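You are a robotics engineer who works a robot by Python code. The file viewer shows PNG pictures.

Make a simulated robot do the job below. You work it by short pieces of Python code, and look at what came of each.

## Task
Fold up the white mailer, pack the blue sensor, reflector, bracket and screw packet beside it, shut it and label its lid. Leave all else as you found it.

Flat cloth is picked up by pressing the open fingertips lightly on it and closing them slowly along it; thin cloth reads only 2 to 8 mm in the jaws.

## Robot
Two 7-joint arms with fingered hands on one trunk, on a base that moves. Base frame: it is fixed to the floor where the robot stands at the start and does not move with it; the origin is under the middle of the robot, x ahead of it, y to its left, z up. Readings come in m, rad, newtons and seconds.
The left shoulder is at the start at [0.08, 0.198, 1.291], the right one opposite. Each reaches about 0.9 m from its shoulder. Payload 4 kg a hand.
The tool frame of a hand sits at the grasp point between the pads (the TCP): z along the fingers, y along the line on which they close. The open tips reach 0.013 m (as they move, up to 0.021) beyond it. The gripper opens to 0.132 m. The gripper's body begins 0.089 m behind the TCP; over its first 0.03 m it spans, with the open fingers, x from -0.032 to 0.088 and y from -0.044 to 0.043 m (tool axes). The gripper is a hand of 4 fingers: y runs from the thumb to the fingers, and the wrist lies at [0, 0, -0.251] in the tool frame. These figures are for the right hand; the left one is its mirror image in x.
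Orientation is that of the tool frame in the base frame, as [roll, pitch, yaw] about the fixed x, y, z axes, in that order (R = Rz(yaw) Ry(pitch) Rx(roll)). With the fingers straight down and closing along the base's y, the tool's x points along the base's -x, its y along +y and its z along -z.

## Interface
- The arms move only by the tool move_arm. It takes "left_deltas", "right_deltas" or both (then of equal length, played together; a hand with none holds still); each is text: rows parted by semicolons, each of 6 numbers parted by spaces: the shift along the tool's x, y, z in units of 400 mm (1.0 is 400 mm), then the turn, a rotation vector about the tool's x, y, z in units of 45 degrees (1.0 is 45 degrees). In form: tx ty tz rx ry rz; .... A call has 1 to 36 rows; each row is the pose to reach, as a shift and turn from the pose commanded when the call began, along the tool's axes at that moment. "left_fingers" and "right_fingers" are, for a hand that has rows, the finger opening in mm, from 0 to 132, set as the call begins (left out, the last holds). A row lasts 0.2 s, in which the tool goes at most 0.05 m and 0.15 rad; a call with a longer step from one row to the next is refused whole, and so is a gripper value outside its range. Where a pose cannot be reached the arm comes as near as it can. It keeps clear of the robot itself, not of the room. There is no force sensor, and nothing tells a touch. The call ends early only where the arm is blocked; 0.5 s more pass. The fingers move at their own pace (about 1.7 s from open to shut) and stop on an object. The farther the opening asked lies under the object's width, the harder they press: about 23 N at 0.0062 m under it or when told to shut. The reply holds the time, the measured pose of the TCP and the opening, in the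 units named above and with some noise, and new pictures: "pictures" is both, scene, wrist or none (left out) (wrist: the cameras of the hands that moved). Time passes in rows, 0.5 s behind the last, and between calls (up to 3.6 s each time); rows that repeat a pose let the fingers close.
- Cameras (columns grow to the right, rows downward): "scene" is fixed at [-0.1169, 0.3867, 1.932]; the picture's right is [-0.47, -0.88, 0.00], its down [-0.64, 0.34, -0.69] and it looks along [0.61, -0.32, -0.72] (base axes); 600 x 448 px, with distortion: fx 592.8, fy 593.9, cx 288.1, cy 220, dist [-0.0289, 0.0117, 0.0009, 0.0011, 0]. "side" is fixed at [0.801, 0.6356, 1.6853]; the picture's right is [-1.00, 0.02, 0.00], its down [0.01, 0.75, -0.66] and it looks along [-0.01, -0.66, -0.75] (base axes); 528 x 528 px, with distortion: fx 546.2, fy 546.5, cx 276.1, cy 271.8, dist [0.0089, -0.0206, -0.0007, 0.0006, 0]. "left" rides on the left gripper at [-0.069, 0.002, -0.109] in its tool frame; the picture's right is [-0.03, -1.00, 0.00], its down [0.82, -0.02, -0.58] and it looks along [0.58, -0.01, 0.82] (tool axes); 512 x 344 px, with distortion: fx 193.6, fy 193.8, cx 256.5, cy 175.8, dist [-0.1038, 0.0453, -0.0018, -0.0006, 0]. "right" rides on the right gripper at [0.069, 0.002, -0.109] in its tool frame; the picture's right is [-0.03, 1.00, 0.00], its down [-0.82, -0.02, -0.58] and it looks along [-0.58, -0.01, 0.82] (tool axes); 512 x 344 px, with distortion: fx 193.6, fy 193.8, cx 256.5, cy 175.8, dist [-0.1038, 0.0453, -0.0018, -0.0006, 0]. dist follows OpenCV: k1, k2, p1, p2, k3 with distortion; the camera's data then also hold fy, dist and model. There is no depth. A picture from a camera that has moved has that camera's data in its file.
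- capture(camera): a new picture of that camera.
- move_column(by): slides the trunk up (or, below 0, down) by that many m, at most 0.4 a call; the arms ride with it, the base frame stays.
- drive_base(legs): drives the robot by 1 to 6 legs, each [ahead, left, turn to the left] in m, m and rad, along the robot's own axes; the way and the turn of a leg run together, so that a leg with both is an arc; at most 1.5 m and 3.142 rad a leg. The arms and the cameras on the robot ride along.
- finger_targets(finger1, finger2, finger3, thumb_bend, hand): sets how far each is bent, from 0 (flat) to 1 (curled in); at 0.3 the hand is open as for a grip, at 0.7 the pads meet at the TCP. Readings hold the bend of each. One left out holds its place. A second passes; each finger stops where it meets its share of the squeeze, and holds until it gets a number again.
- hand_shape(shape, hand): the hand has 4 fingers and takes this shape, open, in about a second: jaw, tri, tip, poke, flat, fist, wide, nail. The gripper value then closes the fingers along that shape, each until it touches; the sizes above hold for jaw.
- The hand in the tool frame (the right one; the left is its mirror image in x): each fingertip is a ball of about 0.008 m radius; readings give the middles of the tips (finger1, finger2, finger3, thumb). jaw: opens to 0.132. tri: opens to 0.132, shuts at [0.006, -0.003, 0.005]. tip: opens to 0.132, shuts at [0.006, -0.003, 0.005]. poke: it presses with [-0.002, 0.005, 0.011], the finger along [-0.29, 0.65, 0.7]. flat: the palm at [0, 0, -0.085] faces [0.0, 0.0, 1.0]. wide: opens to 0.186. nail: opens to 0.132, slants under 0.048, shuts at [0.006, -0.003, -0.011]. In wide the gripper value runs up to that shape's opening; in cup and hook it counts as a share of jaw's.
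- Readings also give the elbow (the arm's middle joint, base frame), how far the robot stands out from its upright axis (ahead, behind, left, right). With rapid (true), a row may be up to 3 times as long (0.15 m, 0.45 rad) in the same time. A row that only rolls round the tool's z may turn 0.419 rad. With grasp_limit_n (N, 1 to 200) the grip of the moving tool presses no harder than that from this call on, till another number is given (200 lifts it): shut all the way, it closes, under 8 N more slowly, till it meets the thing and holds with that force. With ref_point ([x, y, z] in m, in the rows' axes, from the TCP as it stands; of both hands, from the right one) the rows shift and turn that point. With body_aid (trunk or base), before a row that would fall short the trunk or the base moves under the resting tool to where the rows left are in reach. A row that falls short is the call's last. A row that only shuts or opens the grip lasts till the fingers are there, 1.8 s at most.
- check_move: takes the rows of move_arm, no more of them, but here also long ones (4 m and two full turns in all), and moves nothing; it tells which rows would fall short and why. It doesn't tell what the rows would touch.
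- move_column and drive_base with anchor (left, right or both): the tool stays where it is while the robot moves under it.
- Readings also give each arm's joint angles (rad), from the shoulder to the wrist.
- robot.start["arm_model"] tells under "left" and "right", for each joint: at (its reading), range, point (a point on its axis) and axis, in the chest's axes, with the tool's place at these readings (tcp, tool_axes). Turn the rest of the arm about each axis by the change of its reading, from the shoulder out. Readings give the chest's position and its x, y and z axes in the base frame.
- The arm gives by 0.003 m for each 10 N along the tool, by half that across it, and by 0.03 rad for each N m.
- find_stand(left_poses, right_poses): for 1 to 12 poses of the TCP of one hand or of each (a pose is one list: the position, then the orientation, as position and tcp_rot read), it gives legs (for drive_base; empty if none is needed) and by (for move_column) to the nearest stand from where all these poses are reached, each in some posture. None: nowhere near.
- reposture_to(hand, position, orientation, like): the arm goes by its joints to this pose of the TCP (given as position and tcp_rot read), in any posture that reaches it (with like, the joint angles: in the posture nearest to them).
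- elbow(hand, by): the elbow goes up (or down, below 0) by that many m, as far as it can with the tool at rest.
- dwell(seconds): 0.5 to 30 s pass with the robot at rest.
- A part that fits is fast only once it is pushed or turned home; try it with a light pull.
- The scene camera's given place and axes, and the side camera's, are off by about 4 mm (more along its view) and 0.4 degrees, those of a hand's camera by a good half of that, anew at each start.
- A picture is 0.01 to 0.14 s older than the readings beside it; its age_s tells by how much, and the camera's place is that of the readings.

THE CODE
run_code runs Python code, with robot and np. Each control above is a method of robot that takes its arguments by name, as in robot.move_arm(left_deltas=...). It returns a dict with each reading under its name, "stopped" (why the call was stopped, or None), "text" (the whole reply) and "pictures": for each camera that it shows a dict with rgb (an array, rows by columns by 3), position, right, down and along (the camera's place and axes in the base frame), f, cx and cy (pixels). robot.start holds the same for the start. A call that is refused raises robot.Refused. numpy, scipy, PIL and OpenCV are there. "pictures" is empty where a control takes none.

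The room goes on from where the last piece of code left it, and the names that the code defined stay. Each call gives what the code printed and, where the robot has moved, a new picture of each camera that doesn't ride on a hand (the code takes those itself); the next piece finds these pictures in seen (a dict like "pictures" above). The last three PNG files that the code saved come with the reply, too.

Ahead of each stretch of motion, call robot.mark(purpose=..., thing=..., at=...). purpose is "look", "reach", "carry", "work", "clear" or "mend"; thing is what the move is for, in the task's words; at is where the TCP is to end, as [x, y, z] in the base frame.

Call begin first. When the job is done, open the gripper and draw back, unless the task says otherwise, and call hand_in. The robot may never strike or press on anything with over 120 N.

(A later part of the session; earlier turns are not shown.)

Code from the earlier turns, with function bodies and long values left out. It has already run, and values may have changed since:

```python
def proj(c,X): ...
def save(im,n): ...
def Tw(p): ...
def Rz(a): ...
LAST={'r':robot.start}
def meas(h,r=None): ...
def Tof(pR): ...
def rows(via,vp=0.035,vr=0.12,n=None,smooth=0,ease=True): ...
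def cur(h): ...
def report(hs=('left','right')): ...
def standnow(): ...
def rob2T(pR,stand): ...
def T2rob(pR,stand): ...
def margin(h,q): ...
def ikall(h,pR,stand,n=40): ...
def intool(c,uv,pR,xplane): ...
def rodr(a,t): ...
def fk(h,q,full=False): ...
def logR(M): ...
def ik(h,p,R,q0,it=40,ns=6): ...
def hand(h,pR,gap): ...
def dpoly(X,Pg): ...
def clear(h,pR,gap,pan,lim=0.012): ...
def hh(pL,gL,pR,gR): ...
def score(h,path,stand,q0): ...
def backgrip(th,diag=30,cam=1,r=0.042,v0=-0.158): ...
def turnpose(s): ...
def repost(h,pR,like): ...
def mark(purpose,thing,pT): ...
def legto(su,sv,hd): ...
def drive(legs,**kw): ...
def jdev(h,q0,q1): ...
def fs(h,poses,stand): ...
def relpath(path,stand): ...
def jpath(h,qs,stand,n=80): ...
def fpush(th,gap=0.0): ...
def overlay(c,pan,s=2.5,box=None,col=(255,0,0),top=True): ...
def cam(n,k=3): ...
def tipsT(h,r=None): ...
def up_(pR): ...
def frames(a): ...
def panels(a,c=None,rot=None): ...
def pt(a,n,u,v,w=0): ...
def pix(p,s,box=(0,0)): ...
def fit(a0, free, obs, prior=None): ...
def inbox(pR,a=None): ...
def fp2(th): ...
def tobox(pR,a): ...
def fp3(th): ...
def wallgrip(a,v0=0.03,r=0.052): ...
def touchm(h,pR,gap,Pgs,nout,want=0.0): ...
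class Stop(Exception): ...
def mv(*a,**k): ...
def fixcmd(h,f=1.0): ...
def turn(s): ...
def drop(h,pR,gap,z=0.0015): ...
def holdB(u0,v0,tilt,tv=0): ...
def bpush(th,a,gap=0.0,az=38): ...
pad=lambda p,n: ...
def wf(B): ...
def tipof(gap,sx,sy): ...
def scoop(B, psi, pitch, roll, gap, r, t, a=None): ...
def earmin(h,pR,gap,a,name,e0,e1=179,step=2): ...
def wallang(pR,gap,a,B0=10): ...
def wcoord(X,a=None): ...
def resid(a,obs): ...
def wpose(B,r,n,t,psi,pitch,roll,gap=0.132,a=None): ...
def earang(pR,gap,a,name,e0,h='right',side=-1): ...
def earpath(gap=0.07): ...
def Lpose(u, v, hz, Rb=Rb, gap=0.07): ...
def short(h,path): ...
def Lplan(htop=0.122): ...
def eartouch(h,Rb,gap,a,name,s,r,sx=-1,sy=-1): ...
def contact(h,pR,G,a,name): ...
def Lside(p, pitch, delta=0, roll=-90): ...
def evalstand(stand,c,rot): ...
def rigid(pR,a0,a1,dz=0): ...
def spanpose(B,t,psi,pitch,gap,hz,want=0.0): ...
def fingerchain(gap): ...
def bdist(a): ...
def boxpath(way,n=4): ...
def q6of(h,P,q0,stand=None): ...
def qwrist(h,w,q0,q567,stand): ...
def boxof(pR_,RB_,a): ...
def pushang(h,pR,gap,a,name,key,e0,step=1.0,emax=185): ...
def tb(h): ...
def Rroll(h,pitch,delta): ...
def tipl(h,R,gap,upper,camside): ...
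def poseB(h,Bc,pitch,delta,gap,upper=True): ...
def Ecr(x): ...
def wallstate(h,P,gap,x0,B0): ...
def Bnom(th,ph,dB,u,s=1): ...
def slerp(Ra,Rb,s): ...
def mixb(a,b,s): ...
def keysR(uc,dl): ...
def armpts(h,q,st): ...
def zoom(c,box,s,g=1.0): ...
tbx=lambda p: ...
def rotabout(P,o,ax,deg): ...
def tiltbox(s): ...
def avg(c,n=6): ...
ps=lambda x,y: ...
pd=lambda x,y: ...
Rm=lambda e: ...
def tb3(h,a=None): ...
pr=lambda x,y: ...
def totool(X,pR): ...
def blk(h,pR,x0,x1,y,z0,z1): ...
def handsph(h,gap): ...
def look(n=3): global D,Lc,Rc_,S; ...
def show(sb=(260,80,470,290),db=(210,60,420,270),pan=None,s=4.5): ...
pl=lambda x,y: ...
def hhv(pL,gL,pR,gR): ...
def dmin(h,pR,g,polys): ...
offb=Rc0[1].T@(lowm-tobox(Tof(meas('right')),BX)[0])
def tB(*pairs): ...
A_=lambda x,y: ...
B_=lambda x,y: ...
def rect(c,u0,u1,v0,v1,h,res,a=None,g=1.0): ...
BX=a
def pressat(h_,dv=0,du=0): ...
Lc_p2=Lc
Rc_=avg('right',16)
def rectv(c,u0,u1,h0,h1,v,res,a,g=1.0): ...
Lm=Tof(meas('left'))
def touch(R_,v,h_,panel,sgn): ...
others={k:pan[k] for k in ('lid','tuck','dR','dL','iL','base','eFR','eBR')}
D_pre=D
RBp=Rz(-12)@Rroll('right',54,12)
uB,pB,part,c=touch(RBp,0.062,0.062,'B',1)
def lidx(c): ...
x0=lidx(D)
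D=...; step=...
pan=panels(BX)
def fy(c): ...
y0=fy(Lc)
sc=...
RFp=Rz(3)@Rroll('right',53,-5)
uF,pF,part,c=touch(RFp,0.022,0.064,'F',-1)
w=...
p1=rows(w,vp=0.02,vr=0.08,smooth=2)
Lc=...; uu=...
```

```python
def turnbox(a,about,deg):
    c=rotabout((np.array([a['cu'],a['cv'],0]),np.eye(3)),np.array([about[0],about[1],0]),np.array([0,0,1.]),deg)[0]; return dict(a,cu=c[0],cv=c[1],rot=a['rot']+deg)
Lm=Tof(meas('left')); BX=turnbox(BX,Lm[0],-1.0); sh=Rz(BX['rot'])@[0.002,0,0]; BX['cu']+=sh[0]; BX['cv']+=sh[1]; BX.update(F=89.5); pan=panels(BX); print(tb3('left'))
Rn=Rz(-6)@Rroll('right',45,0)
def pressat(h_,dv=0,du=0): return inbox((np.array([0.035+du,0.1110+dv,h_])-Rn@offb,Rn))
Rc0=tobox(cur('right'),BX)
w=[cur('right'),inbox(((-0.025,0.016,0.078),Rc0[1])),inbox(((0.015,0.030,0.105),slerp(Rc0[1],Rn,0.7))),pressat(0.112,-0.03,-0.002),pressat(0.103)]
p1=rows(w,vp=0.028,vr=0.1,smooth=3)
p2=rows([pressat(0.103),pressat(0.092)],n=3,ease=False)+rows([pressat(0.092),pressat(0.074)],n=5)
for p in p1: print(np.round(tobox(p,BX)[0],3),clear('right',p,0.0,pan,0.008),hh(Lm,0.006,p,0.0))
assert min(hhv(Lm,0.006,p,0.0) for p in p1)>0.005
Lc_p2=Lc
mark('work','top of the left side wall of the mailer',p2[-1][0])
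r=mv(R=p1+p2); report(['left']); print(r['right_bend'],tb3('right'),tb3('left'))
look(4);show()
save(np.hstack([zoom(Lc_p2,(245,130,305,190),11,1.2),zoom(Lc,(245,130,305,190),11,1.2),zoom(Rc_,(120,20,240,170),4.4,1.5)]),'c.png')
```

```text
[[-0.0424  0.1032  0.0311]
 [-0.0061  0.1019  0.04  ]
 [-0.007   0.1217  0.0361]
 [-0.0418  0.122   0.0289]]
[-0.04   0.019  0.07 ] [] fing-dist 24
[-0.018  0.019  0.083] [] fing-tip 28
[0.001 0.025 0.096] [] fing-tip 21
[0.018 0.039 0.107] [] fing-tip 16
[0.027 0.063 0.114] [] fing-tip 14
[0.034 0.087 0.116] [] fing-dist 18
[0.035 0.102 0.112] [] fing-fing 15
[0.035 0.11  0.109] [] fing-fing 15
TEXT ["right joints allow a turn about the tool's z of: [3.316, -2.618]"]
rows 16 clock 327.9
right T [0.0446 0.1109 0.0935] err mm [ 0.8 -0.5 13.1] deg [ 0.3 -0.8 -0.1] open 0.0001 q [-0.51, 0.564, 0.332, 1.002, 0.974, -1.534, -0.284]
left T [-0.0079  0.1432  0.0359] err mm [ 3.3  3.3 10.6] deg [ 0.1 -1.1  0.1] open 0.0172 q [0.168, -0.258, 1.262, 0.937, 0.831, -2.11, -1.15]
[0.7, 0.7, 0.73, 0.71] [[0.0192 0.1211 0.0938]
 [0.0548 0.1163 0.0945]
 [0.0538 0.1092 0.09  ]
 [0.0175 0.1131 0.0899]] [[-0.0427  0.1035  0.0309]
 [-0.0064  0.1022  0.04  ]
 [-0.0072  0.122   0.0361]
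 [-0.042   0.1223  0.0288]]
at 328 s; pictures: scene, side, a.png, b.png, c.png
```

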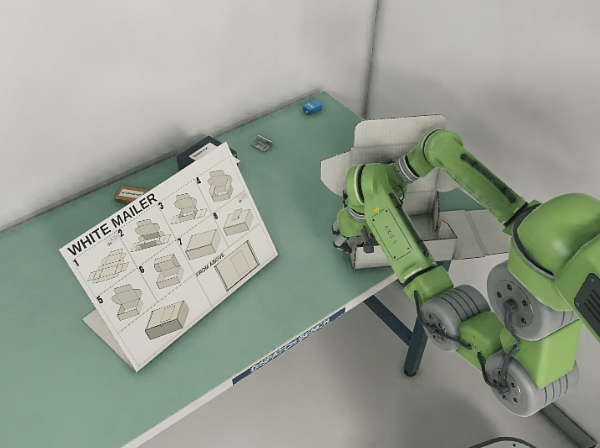

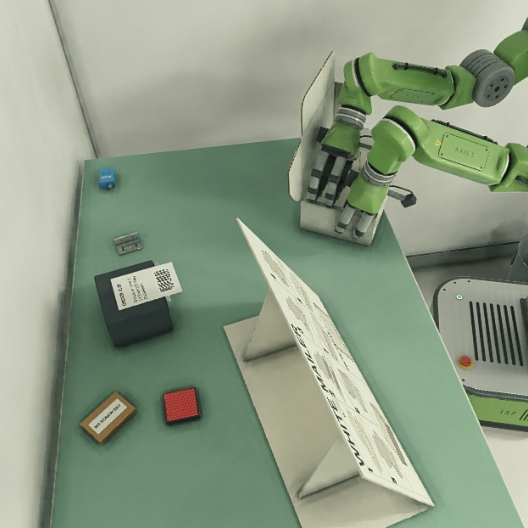

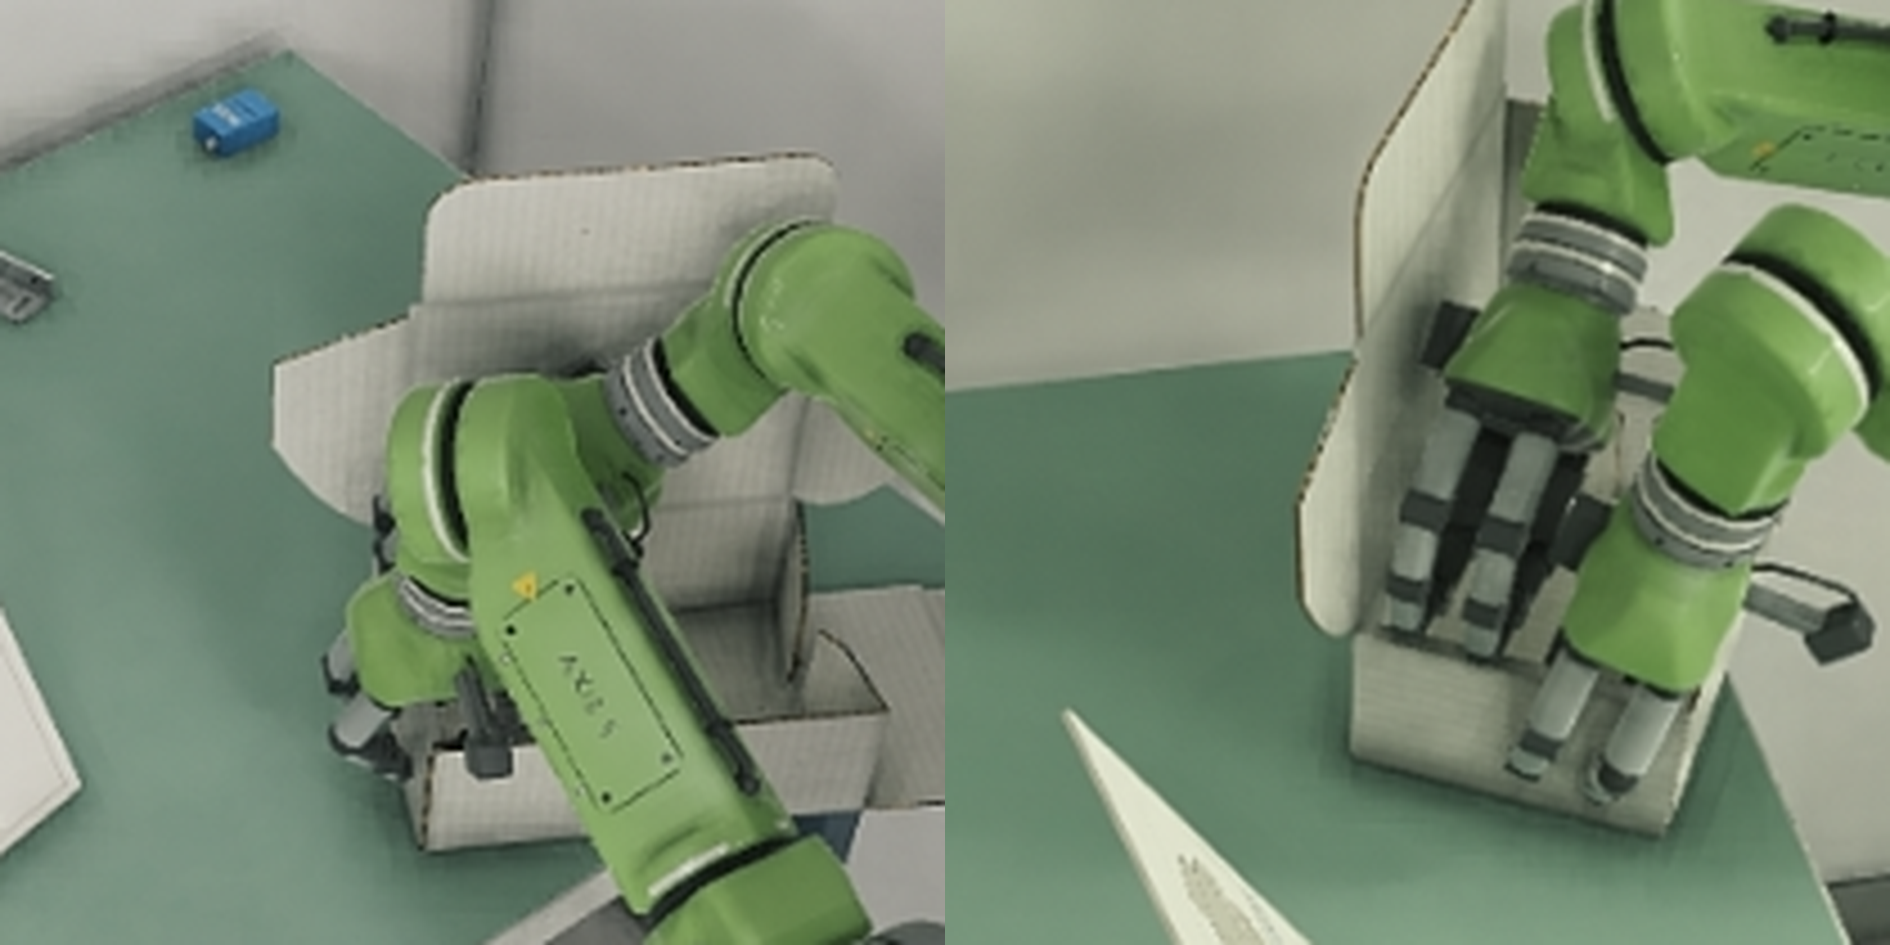

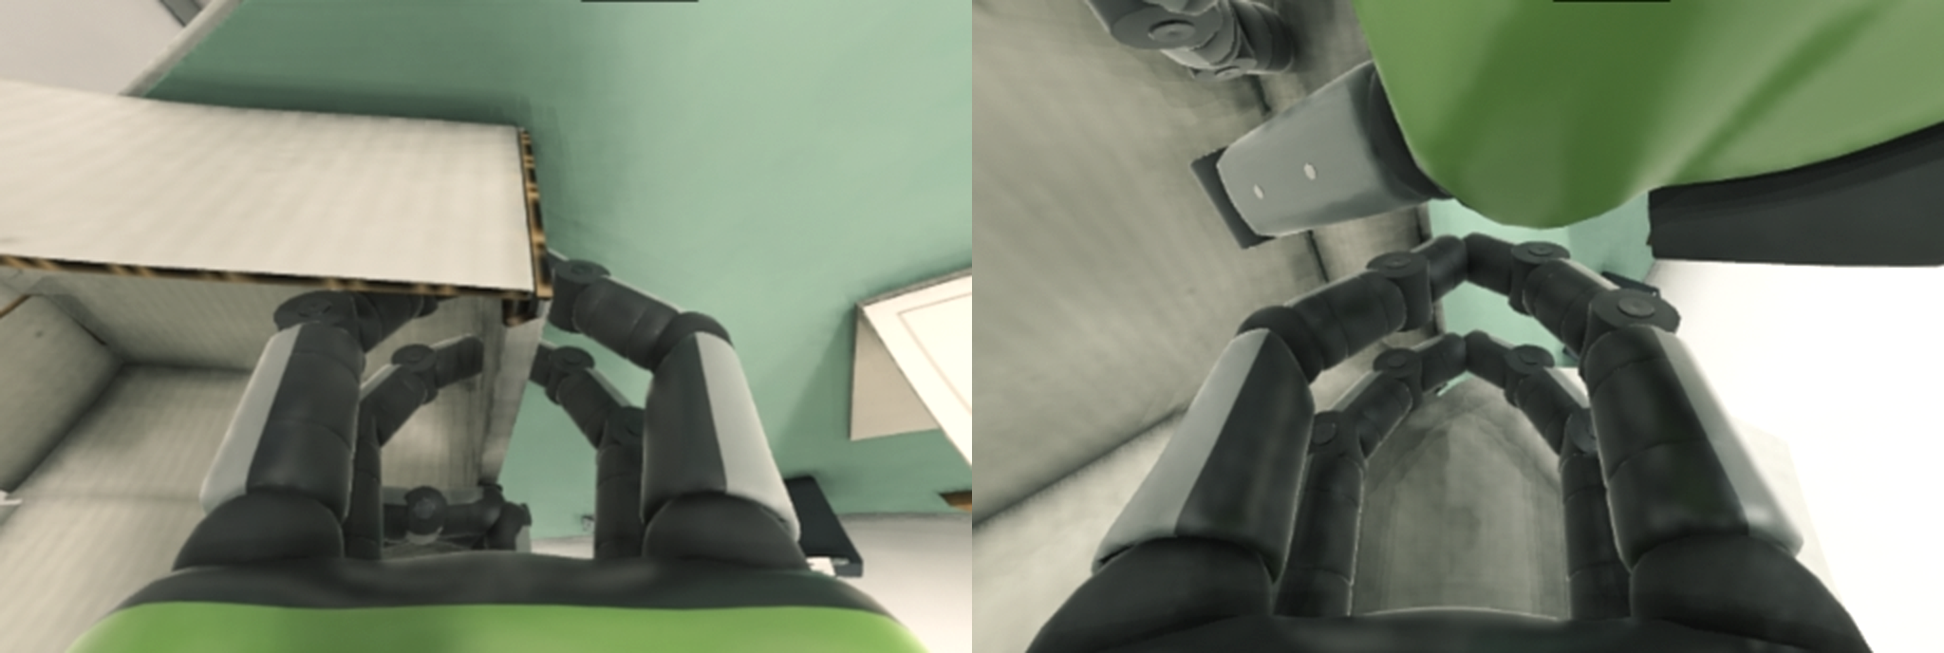

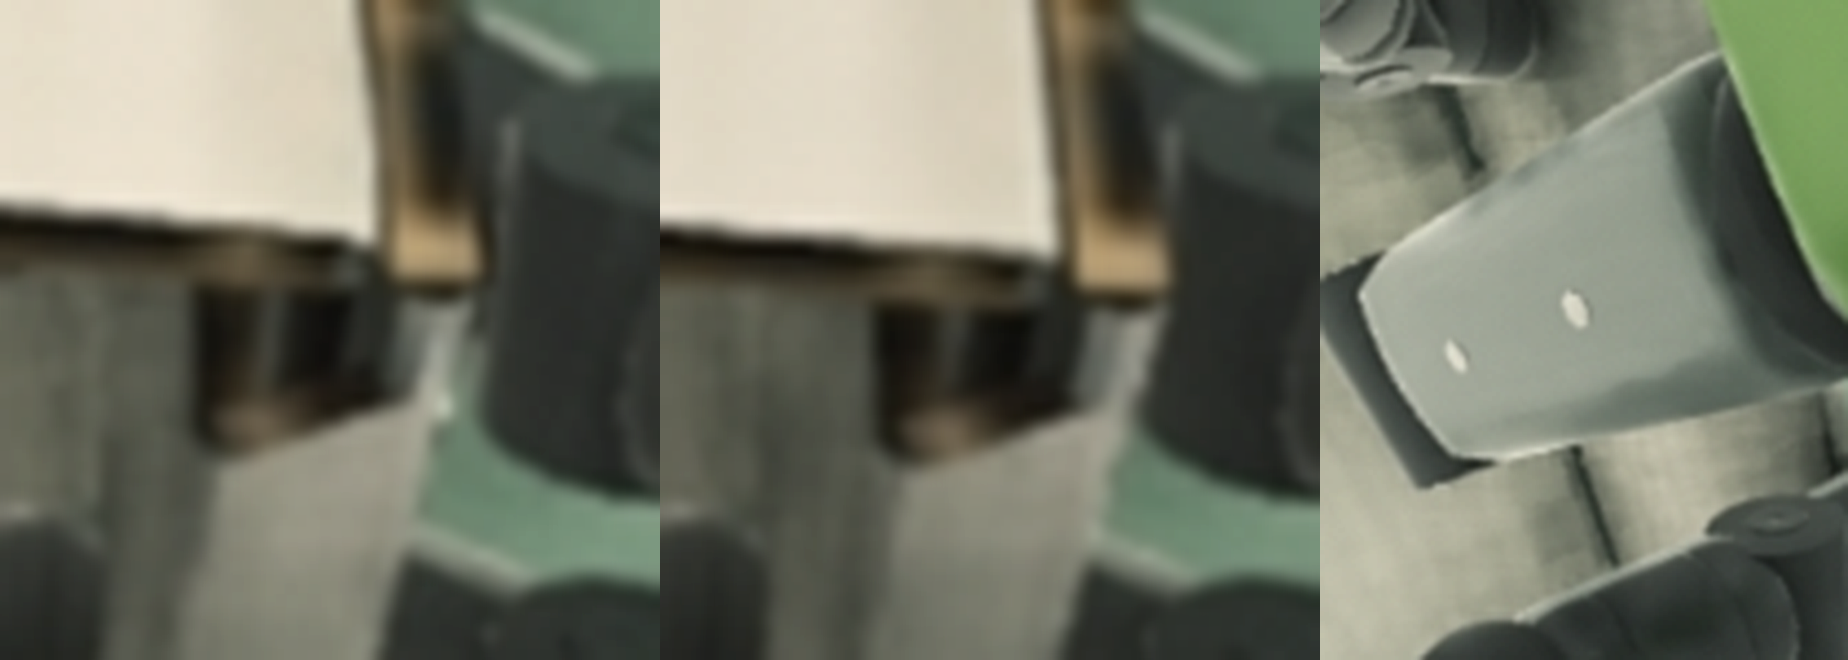

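```python
def slope(c,x0=264,x1=281,y0=160,y1=178):
    g=c['rgb'].astype(float)[...,2]; P=[]
    for x in range(x0,x1):
        col=g[y0:y1,x]; d=np.diff(col); i=d.argmax()
        if 0<i<len(d)-1 and d[i]>12: w_=np.clip(d[i-1:i+2],0,None); P.append((x,y0+i-1+(w_@np.arange(3))/w_.sum()+0.5))
    P=np.array(P); return round(float(np.degrees(np.arctan(-np.polyfit(P[:,0],P[:,1],1)[0]))),1),len(P),np.round(P.mean(0),1)
print(slope(Lc_p2,268,282),slope(Lc,270,284))
Lm=Tof(meas('left')); Lq=(Lm[0]+[0,0,-0.001]-0.3*(Lm[0]-cur('left')[0])*[1,1,0],cur('left')[1])
mark('work','left side wall of the mailer',Lq[0])
ims=[Lc]
r=mv(L=rows([cur('left'),Lq],n=4),grasp_limit_n=13); report(['right']); Lc=avg('left',3); ims.append(Lc); print(slope(Lc,270,284),r['left_bend'],tb3('right')[2:,2])
look(4)
save(np.hstack([zoom(c,(245,130,305,190),11,1.2) for c in ims]+[zoom(Rc_,(120,20,240,170),4.4,1.5)]),'c.png')
```

```text
(19.3, 14, array([274.5, 168.4])) (20.3, 14, array([276.5, 169.4]))
TEXT ["left joints allow a turn about the tool's z of: [2.094, -4.189]"]
rows 4 clock 329.2
left T [-0.0077  0.1434  0.0369] err mm [1.2 1.2 2. ] deg [-0.1 -0.4  0.1] open 0.016 q [0.171, -0.253, 1.271, 0.923, 0.845, -2.126, -1.141]
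right T [0.046  0.1101 0.0915] err mm [ 2.2 -1.4 11.1] deg [ 0.3 -0.6 -0.2] open 0.0001 q [-0.51, 0.562, 0.332, 1.002, 0.976, -1.534, -0.284]
(12.6, 14, array([276.5, 165.4])) [0.72, 0.71, 0.68, 0.64] [0.0879 0.088 ]
at 329 s; pictures: scene, side, c.png
```

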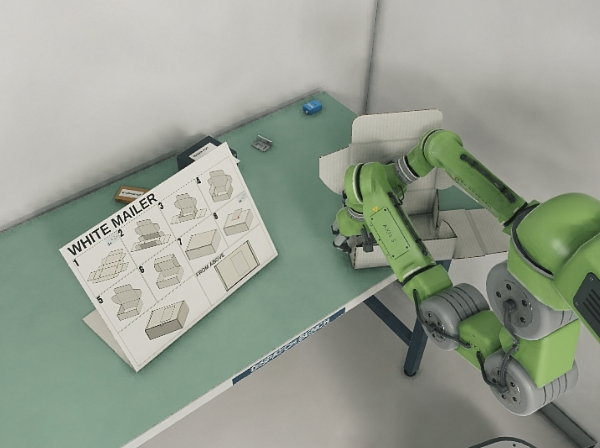

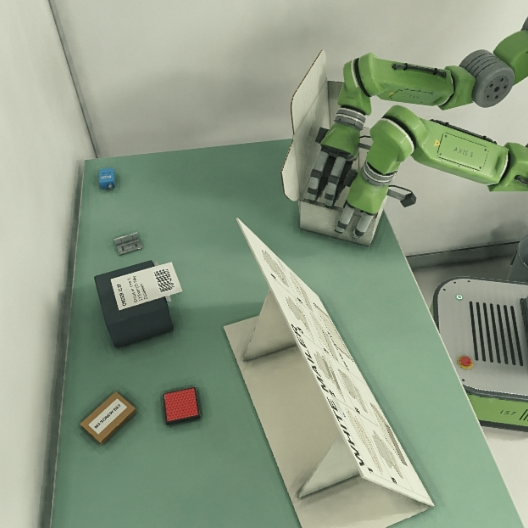

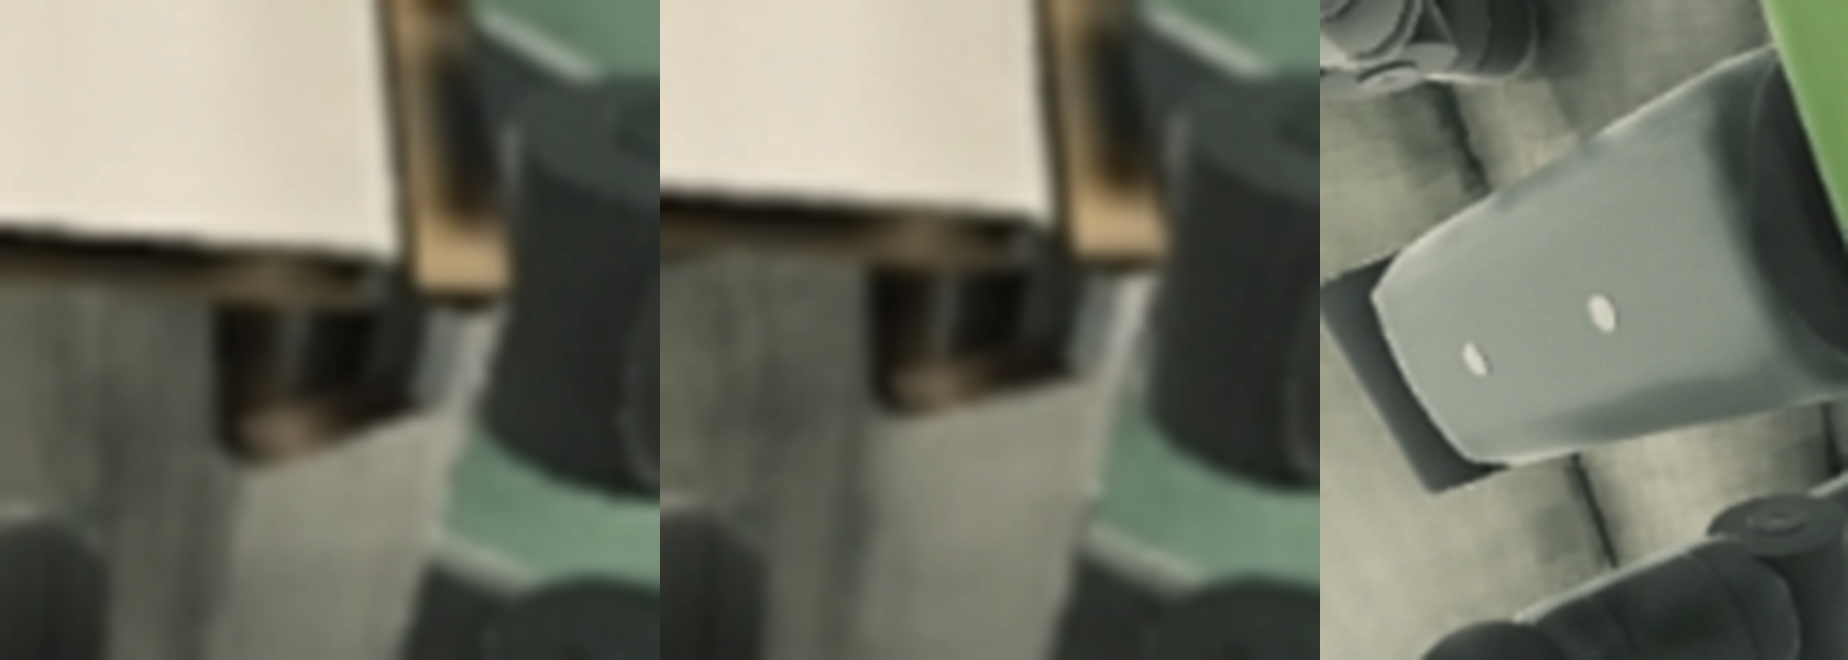

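```python
def lidx(c):
    g=c['rgb'].astype(float); out=[]
    for y in range(110,122):
        row=g[y,:,2]; i=280+row[280:310].argmin(); w_=np.clip(np.median(row[i-6:i-2])-row[i-2:i+3],0,None); out.append(i-2+(w_@np.arange(5))/w_.sum())
    return np.mean(out)
print('B',92-(x0-lidx(D))/2.9)
Rc_=avg('right',10); show()
im=rect(Rc_,-0.09,0.09,0.085,0.135,0.001,0.0001,g=1.6)
raw=rect(Rc_,-0.09,0.09,0.085,0.135,0.001,0.0001).astype(float).mean(2)
save(im,'c.png')
for u in (-0.033,-0.028,0.03,0.035,0.04):
    c0=int((u+0.09)/0.0001); print(u,np.round(raw[250:400:5,c0-15:c0+15].mean(1)).astype(int))
```

```text
B 85.8464579731833
-0.033 [92 90 88 86 84 82 79 76 72 69 68 67 62 49 37 31 31 35 40 45 49 53 57 60 62 63 63 63 63 62]
-0.028 [96 93 91 89 87 85 82 77 73 69 66 60 51 40 33 31 35 42 47 51 56 62 68 70 71 71 71 70 70 71]
0.03 [107 104 100  98  95  93  91  88  85  82  79  77  72  62  49  38  32  34  41  46  50  54  59  66  72  76  79  81  81  82]
0.035 [100  98  95  93  90  87  83  80  77  74  73  71  69  62  50  39  33  37  45  53  59  61  64  68  71  73  72  72  72  72]
0.04 [99 96 93 90 87 85 82 79 75 72 69 66 61 52 41 33 32 37 46 54 59 63 66 70 73 74 73 72 72 71]
at 329 s; pictures: a.png, b.png, c.png
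```

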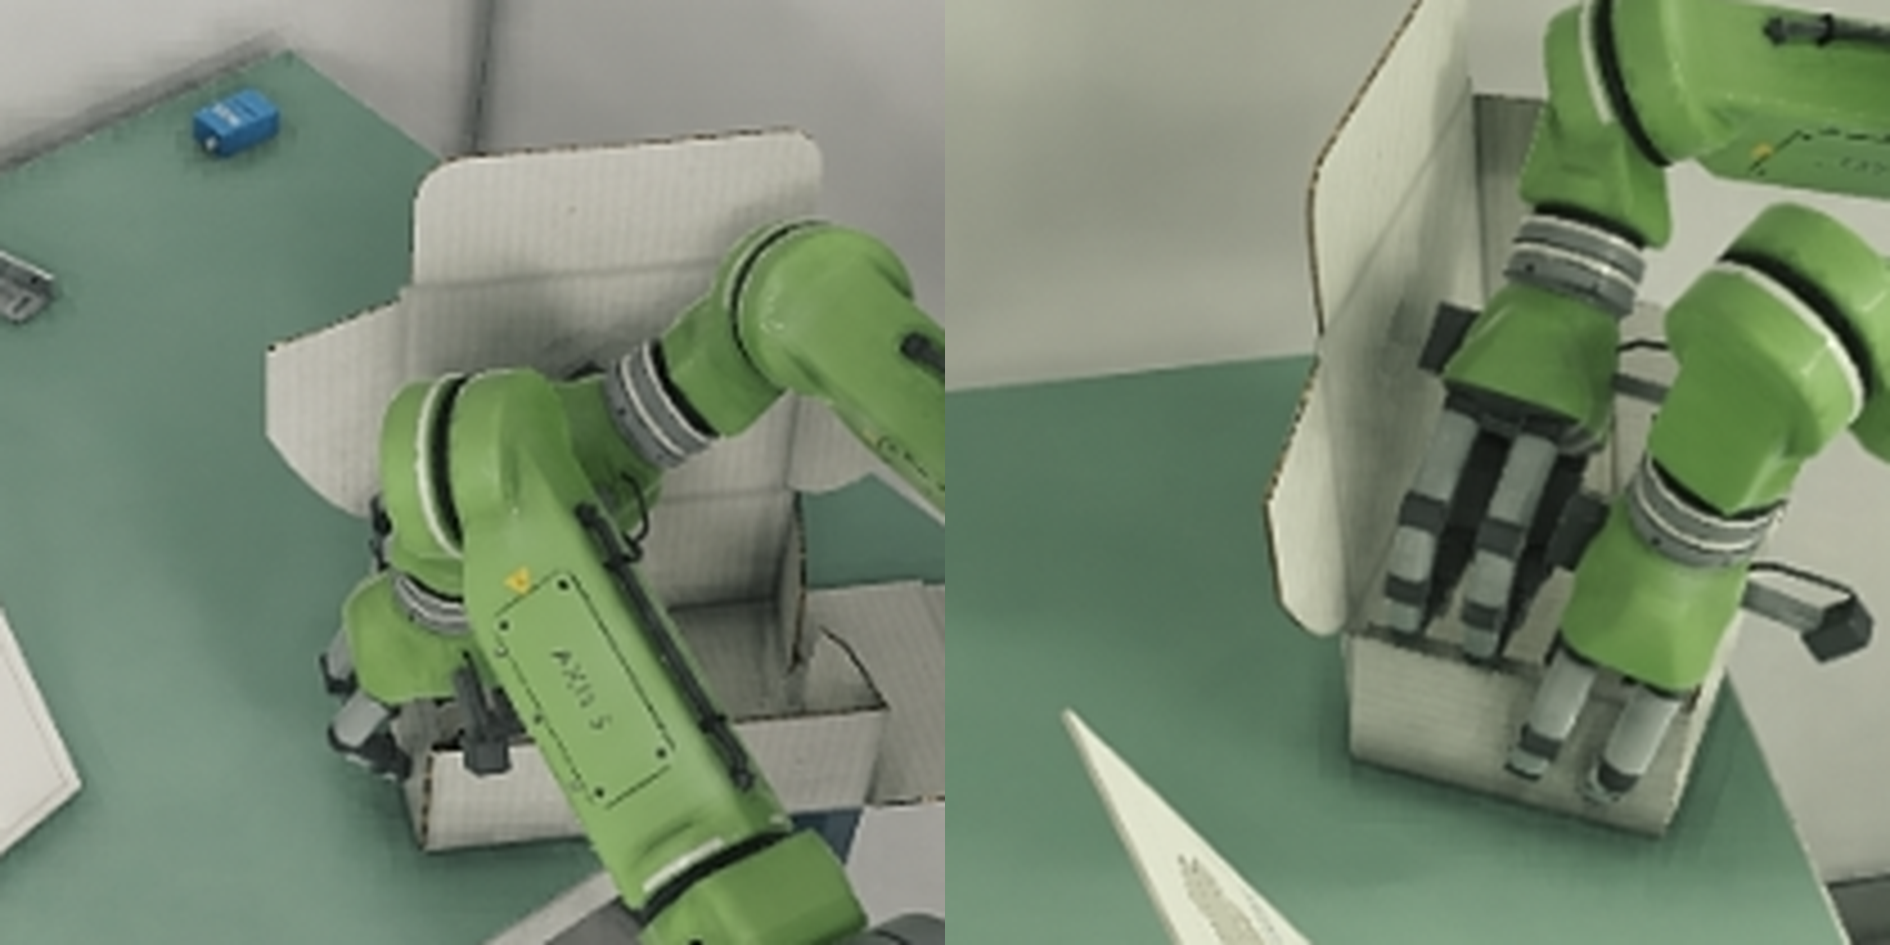

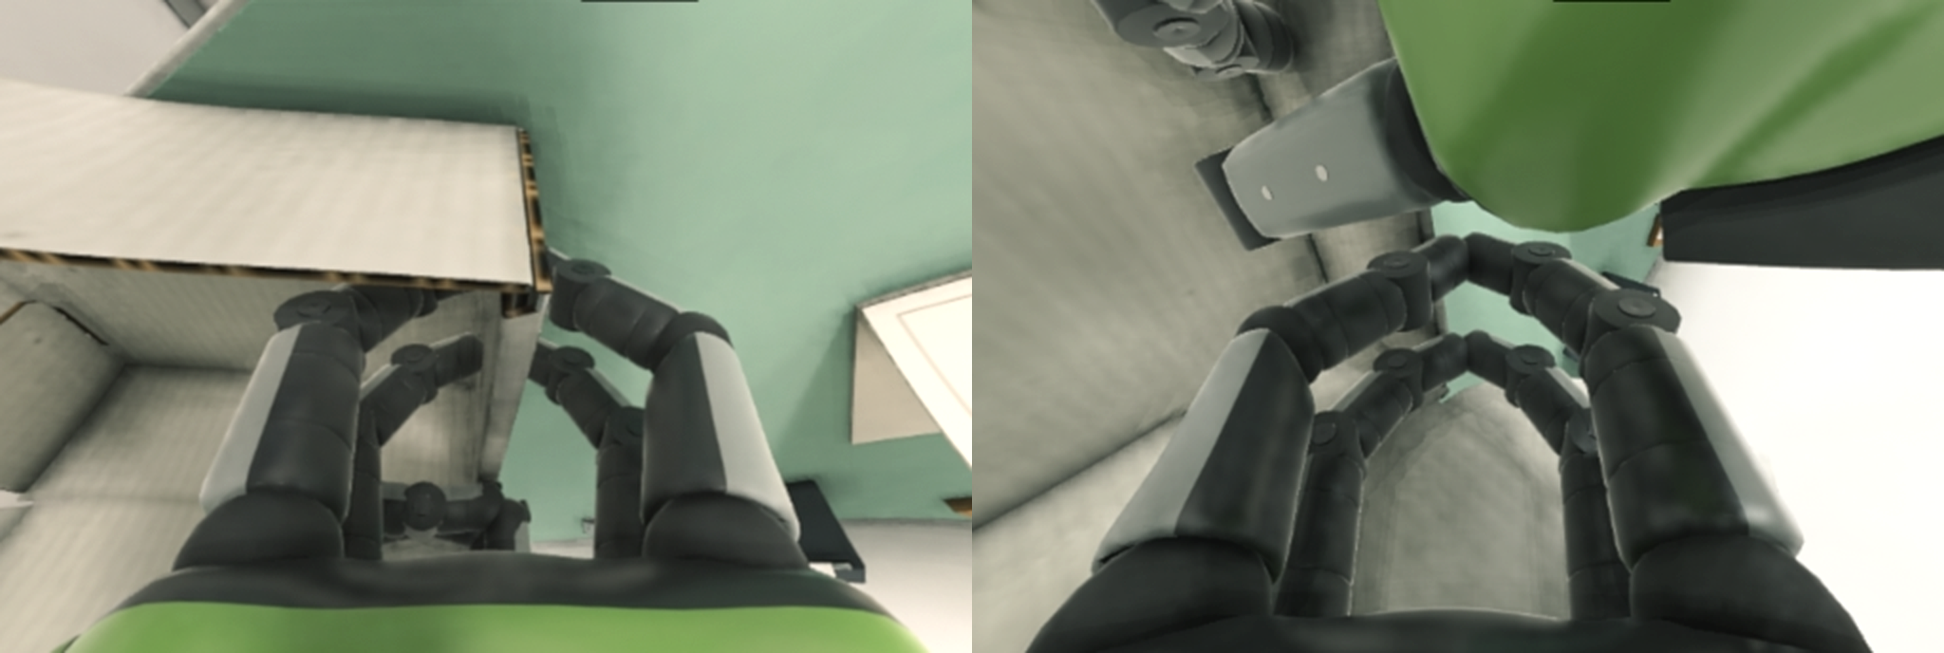

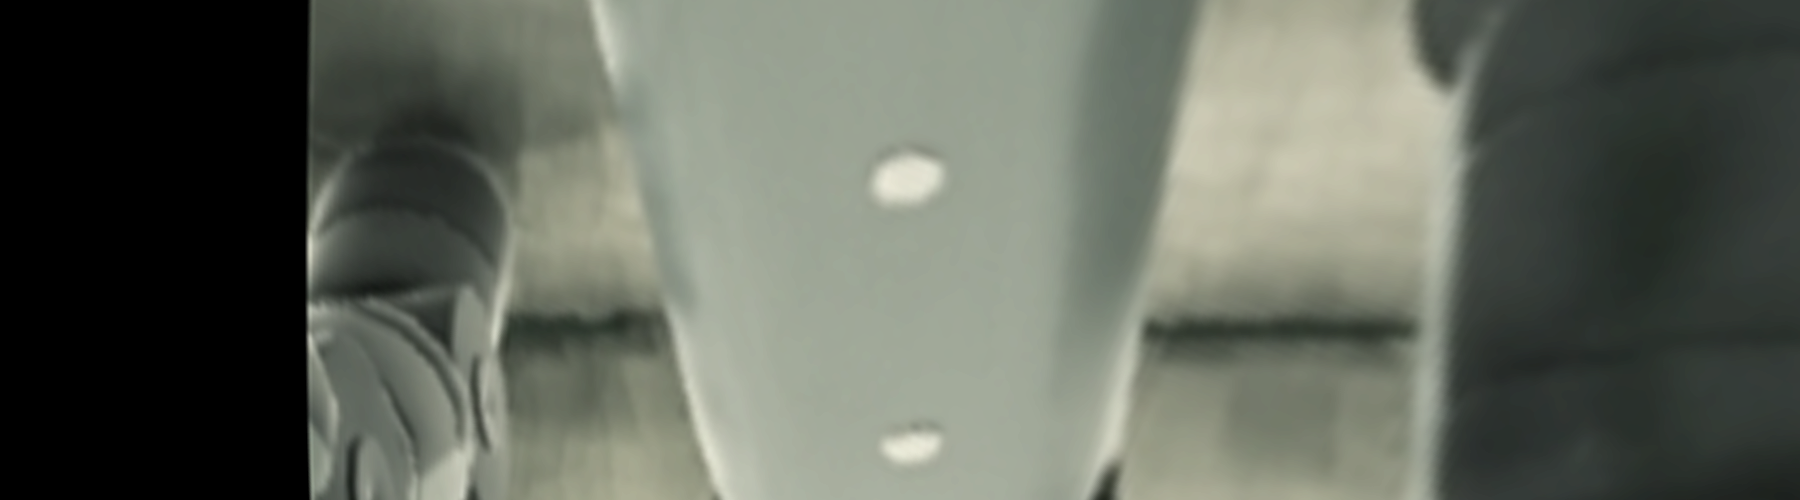

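```python
def stat(tag=''):
    global Lc,D
    Lc=avg('left',3); D=avg('side',2); r=LAST['r']
    print(tag,'slope',slope(Lc,269,283,155,178),'B %.1f'%(92-(x0-lidx(D))/2.9),'Fy %.1f'%fy(Lc),'R h %.4f'%Tof(meas('right'))[0][2],'Rerr',np.round((Tof(meas('right'))[0]-cur('right')[0])*1000,1),r['left_bend'],r['left_opening'])
stat('13N'); ims=[Lc]
r=mv(L=[cur('left')]*4,grasp_limit_n=6,show=False); stat('6N'); ims.append(Lc)
Rc_=avg('right',4)
save(np.hstack([zoom(c,(245,130,305,190),11,1.2) for c in ims]+[zoom(Rc_,(120,20,240,170),4.4,1.5)]),'c.png')
```

```text
13N slope (13.8, 14, array([275.5, 165.6])) B 85.8 Fy 146.4 R h 0.0915 Rerr [ 2.2 -1.4 11.1] [0.72, 0.71, 0.68, 0.64] 0.016
TEXT ["left joints allow a turn about the tool's z of: [2.094, -4.189]"]
6N slope (-2.5, 14, array([275.5, 164.4])) B 86.0 Fy 130.2 R h 0.0910 Rerr [ 2.2 -1.6 10.6] [0.71, 0.71, 0.67, 0.65] 0.0156
at 330 s; pictures: scene, side, c.png
```

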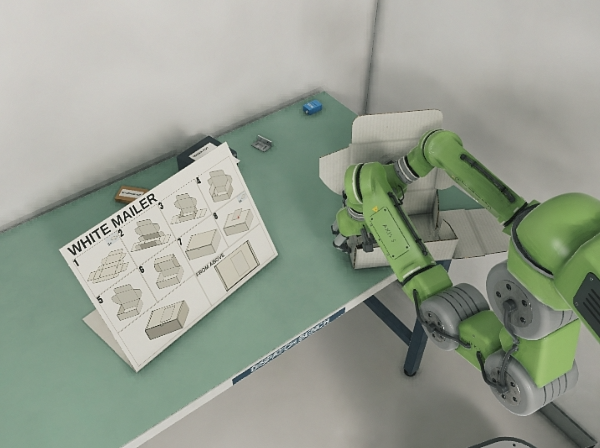

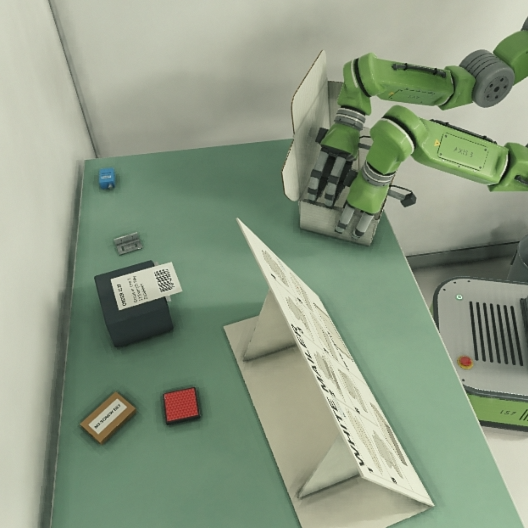

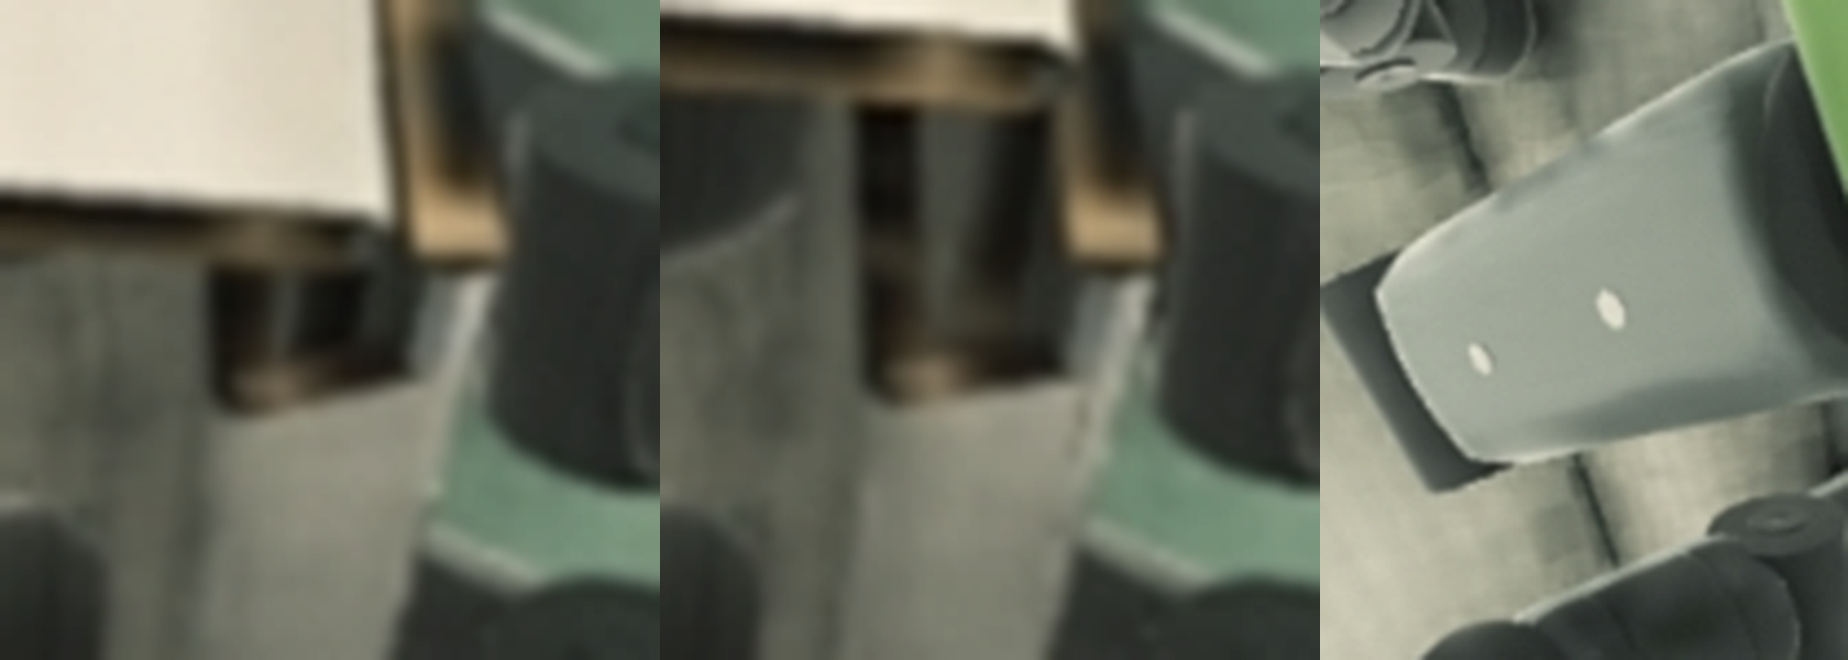

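```python
def slope2(c,x0=269,x1=282,y0=158,y1=176):
    g=c['rgb'].astype(float); s=g[...,2]-0.6*(g[...,0]-g[...,2])*2; P=[]
    for x in range(x0,x1):
        col=s[y0:y1,x]; top=col[-4:].mean(); k=len(col)-1
        lo=col[:-4].min(); th=(top+lo)/2+0.1*(top-lo)
        while k>0 and col[k]>th: k-=1
        P.append((x,y0+k+(th-col[k])/(col[k+1]-col[k])))
    P=np.array(P); return round(float(np.degrees(np.arctan(-np.polyfit(P[:,0],P[:,1],1)[0]))),1)
slope=lambda c,*a: slope2(c)
print([slope2(c) for c in ims])
Rq=(cur('right')[0]+[0,0,-0.005],cur('right')[1])
mark('work','top of the left side wall of the mailer',Rq[0])
r=mv(R=rows([cur('right'),Rq],n=4)+[Rq],show=False); ims=[Lc]; stat('70N'); ims.append(Lc)
Rc_=avg('right',4)
save(np.hstack([zoom(c,(245,130,305,190),11,1.2) for c in ims]+[zoom(Rc_,(120,20,240,170),4.4,1.5)]),'c.png')
```

```text
[13.7, 9.8]
TEXT ["right joints allow a turn about the tool's z of: [3.491, -2.618]"]
70N slope 7.6 B 85.8 Fy 131.4 R h 0.0896 Rerr [ 2.4 -0.3 14.2] [0.71, 0.71, 0.67, 0.64] 0.0156
at 332 s; pictures: scene, side, c.png
```

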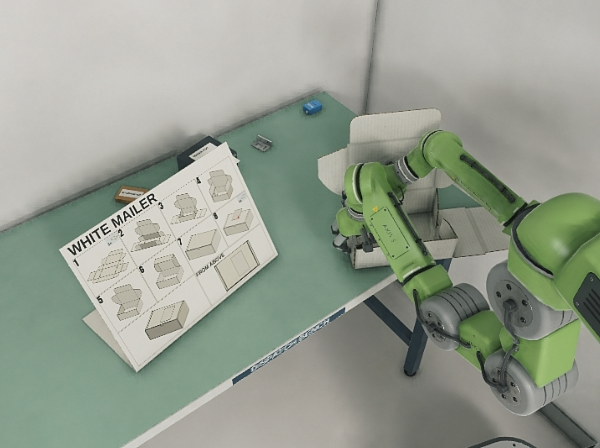

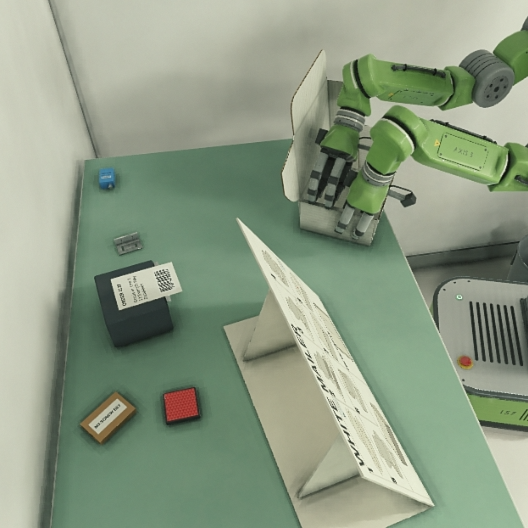

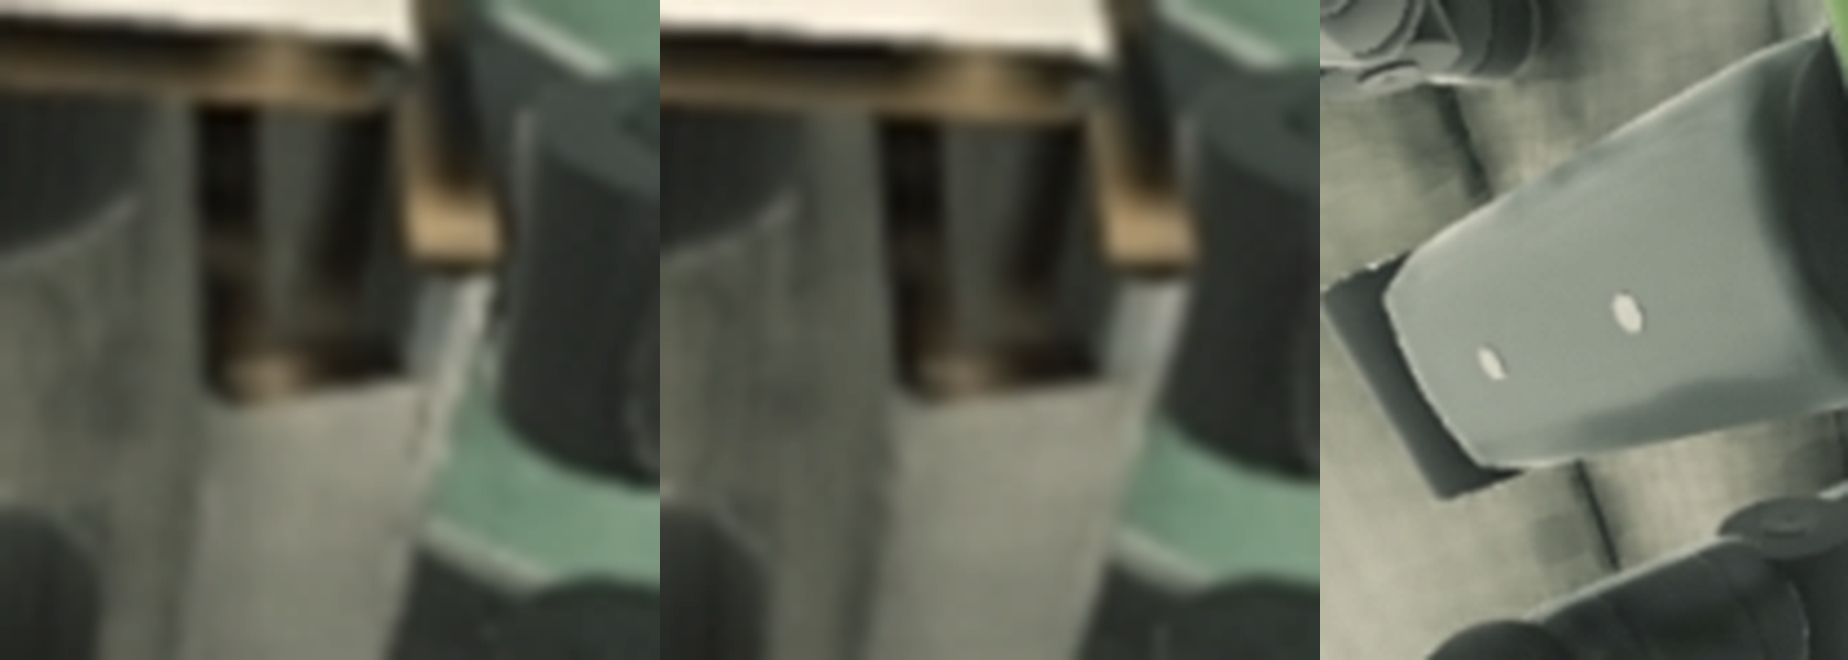

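```python
Mb=Rz(BX['rot']); Lq=(cur('left')[0]+Mb@[0,0.004,0.001],cur('left')[1])
mark('work','left side wall of the mailer, check that it holds',Lq[0])
r=mv(L=rows([cur('left'),Lq],n=4),lf=16,show=False); ims=[Lc]; stat('open'); ims.append(Lc); print(tb3('left'))
look(4);show()
save(np.hstack([zoom(c,(240,130,300,190),11,1.2) for c in ims]+[zoom(Rc_,(120,20,240,170),4.4,1.5)]),'c.png')
```

```text
TEXT ["left joints allow a turn about the tool's z of: [2.094, -4.189]"]
open slope 7.9 B 85.6 Fy 134.2 R h 0.0892 Rerr [ 2.8  0.1 13.8] [0.71, 0.7, 0.67, 0.64] 0.0156
[[-0.0419  0.1021  0.0285]
 [-0.0072  0.1018  0.0376]
 [-0.0078  0.126   0.034 ]
 [-0.0439  0.1257  0.0269]]
at 333 s; pictures: scene, side, a.png, b.png, c.png
```

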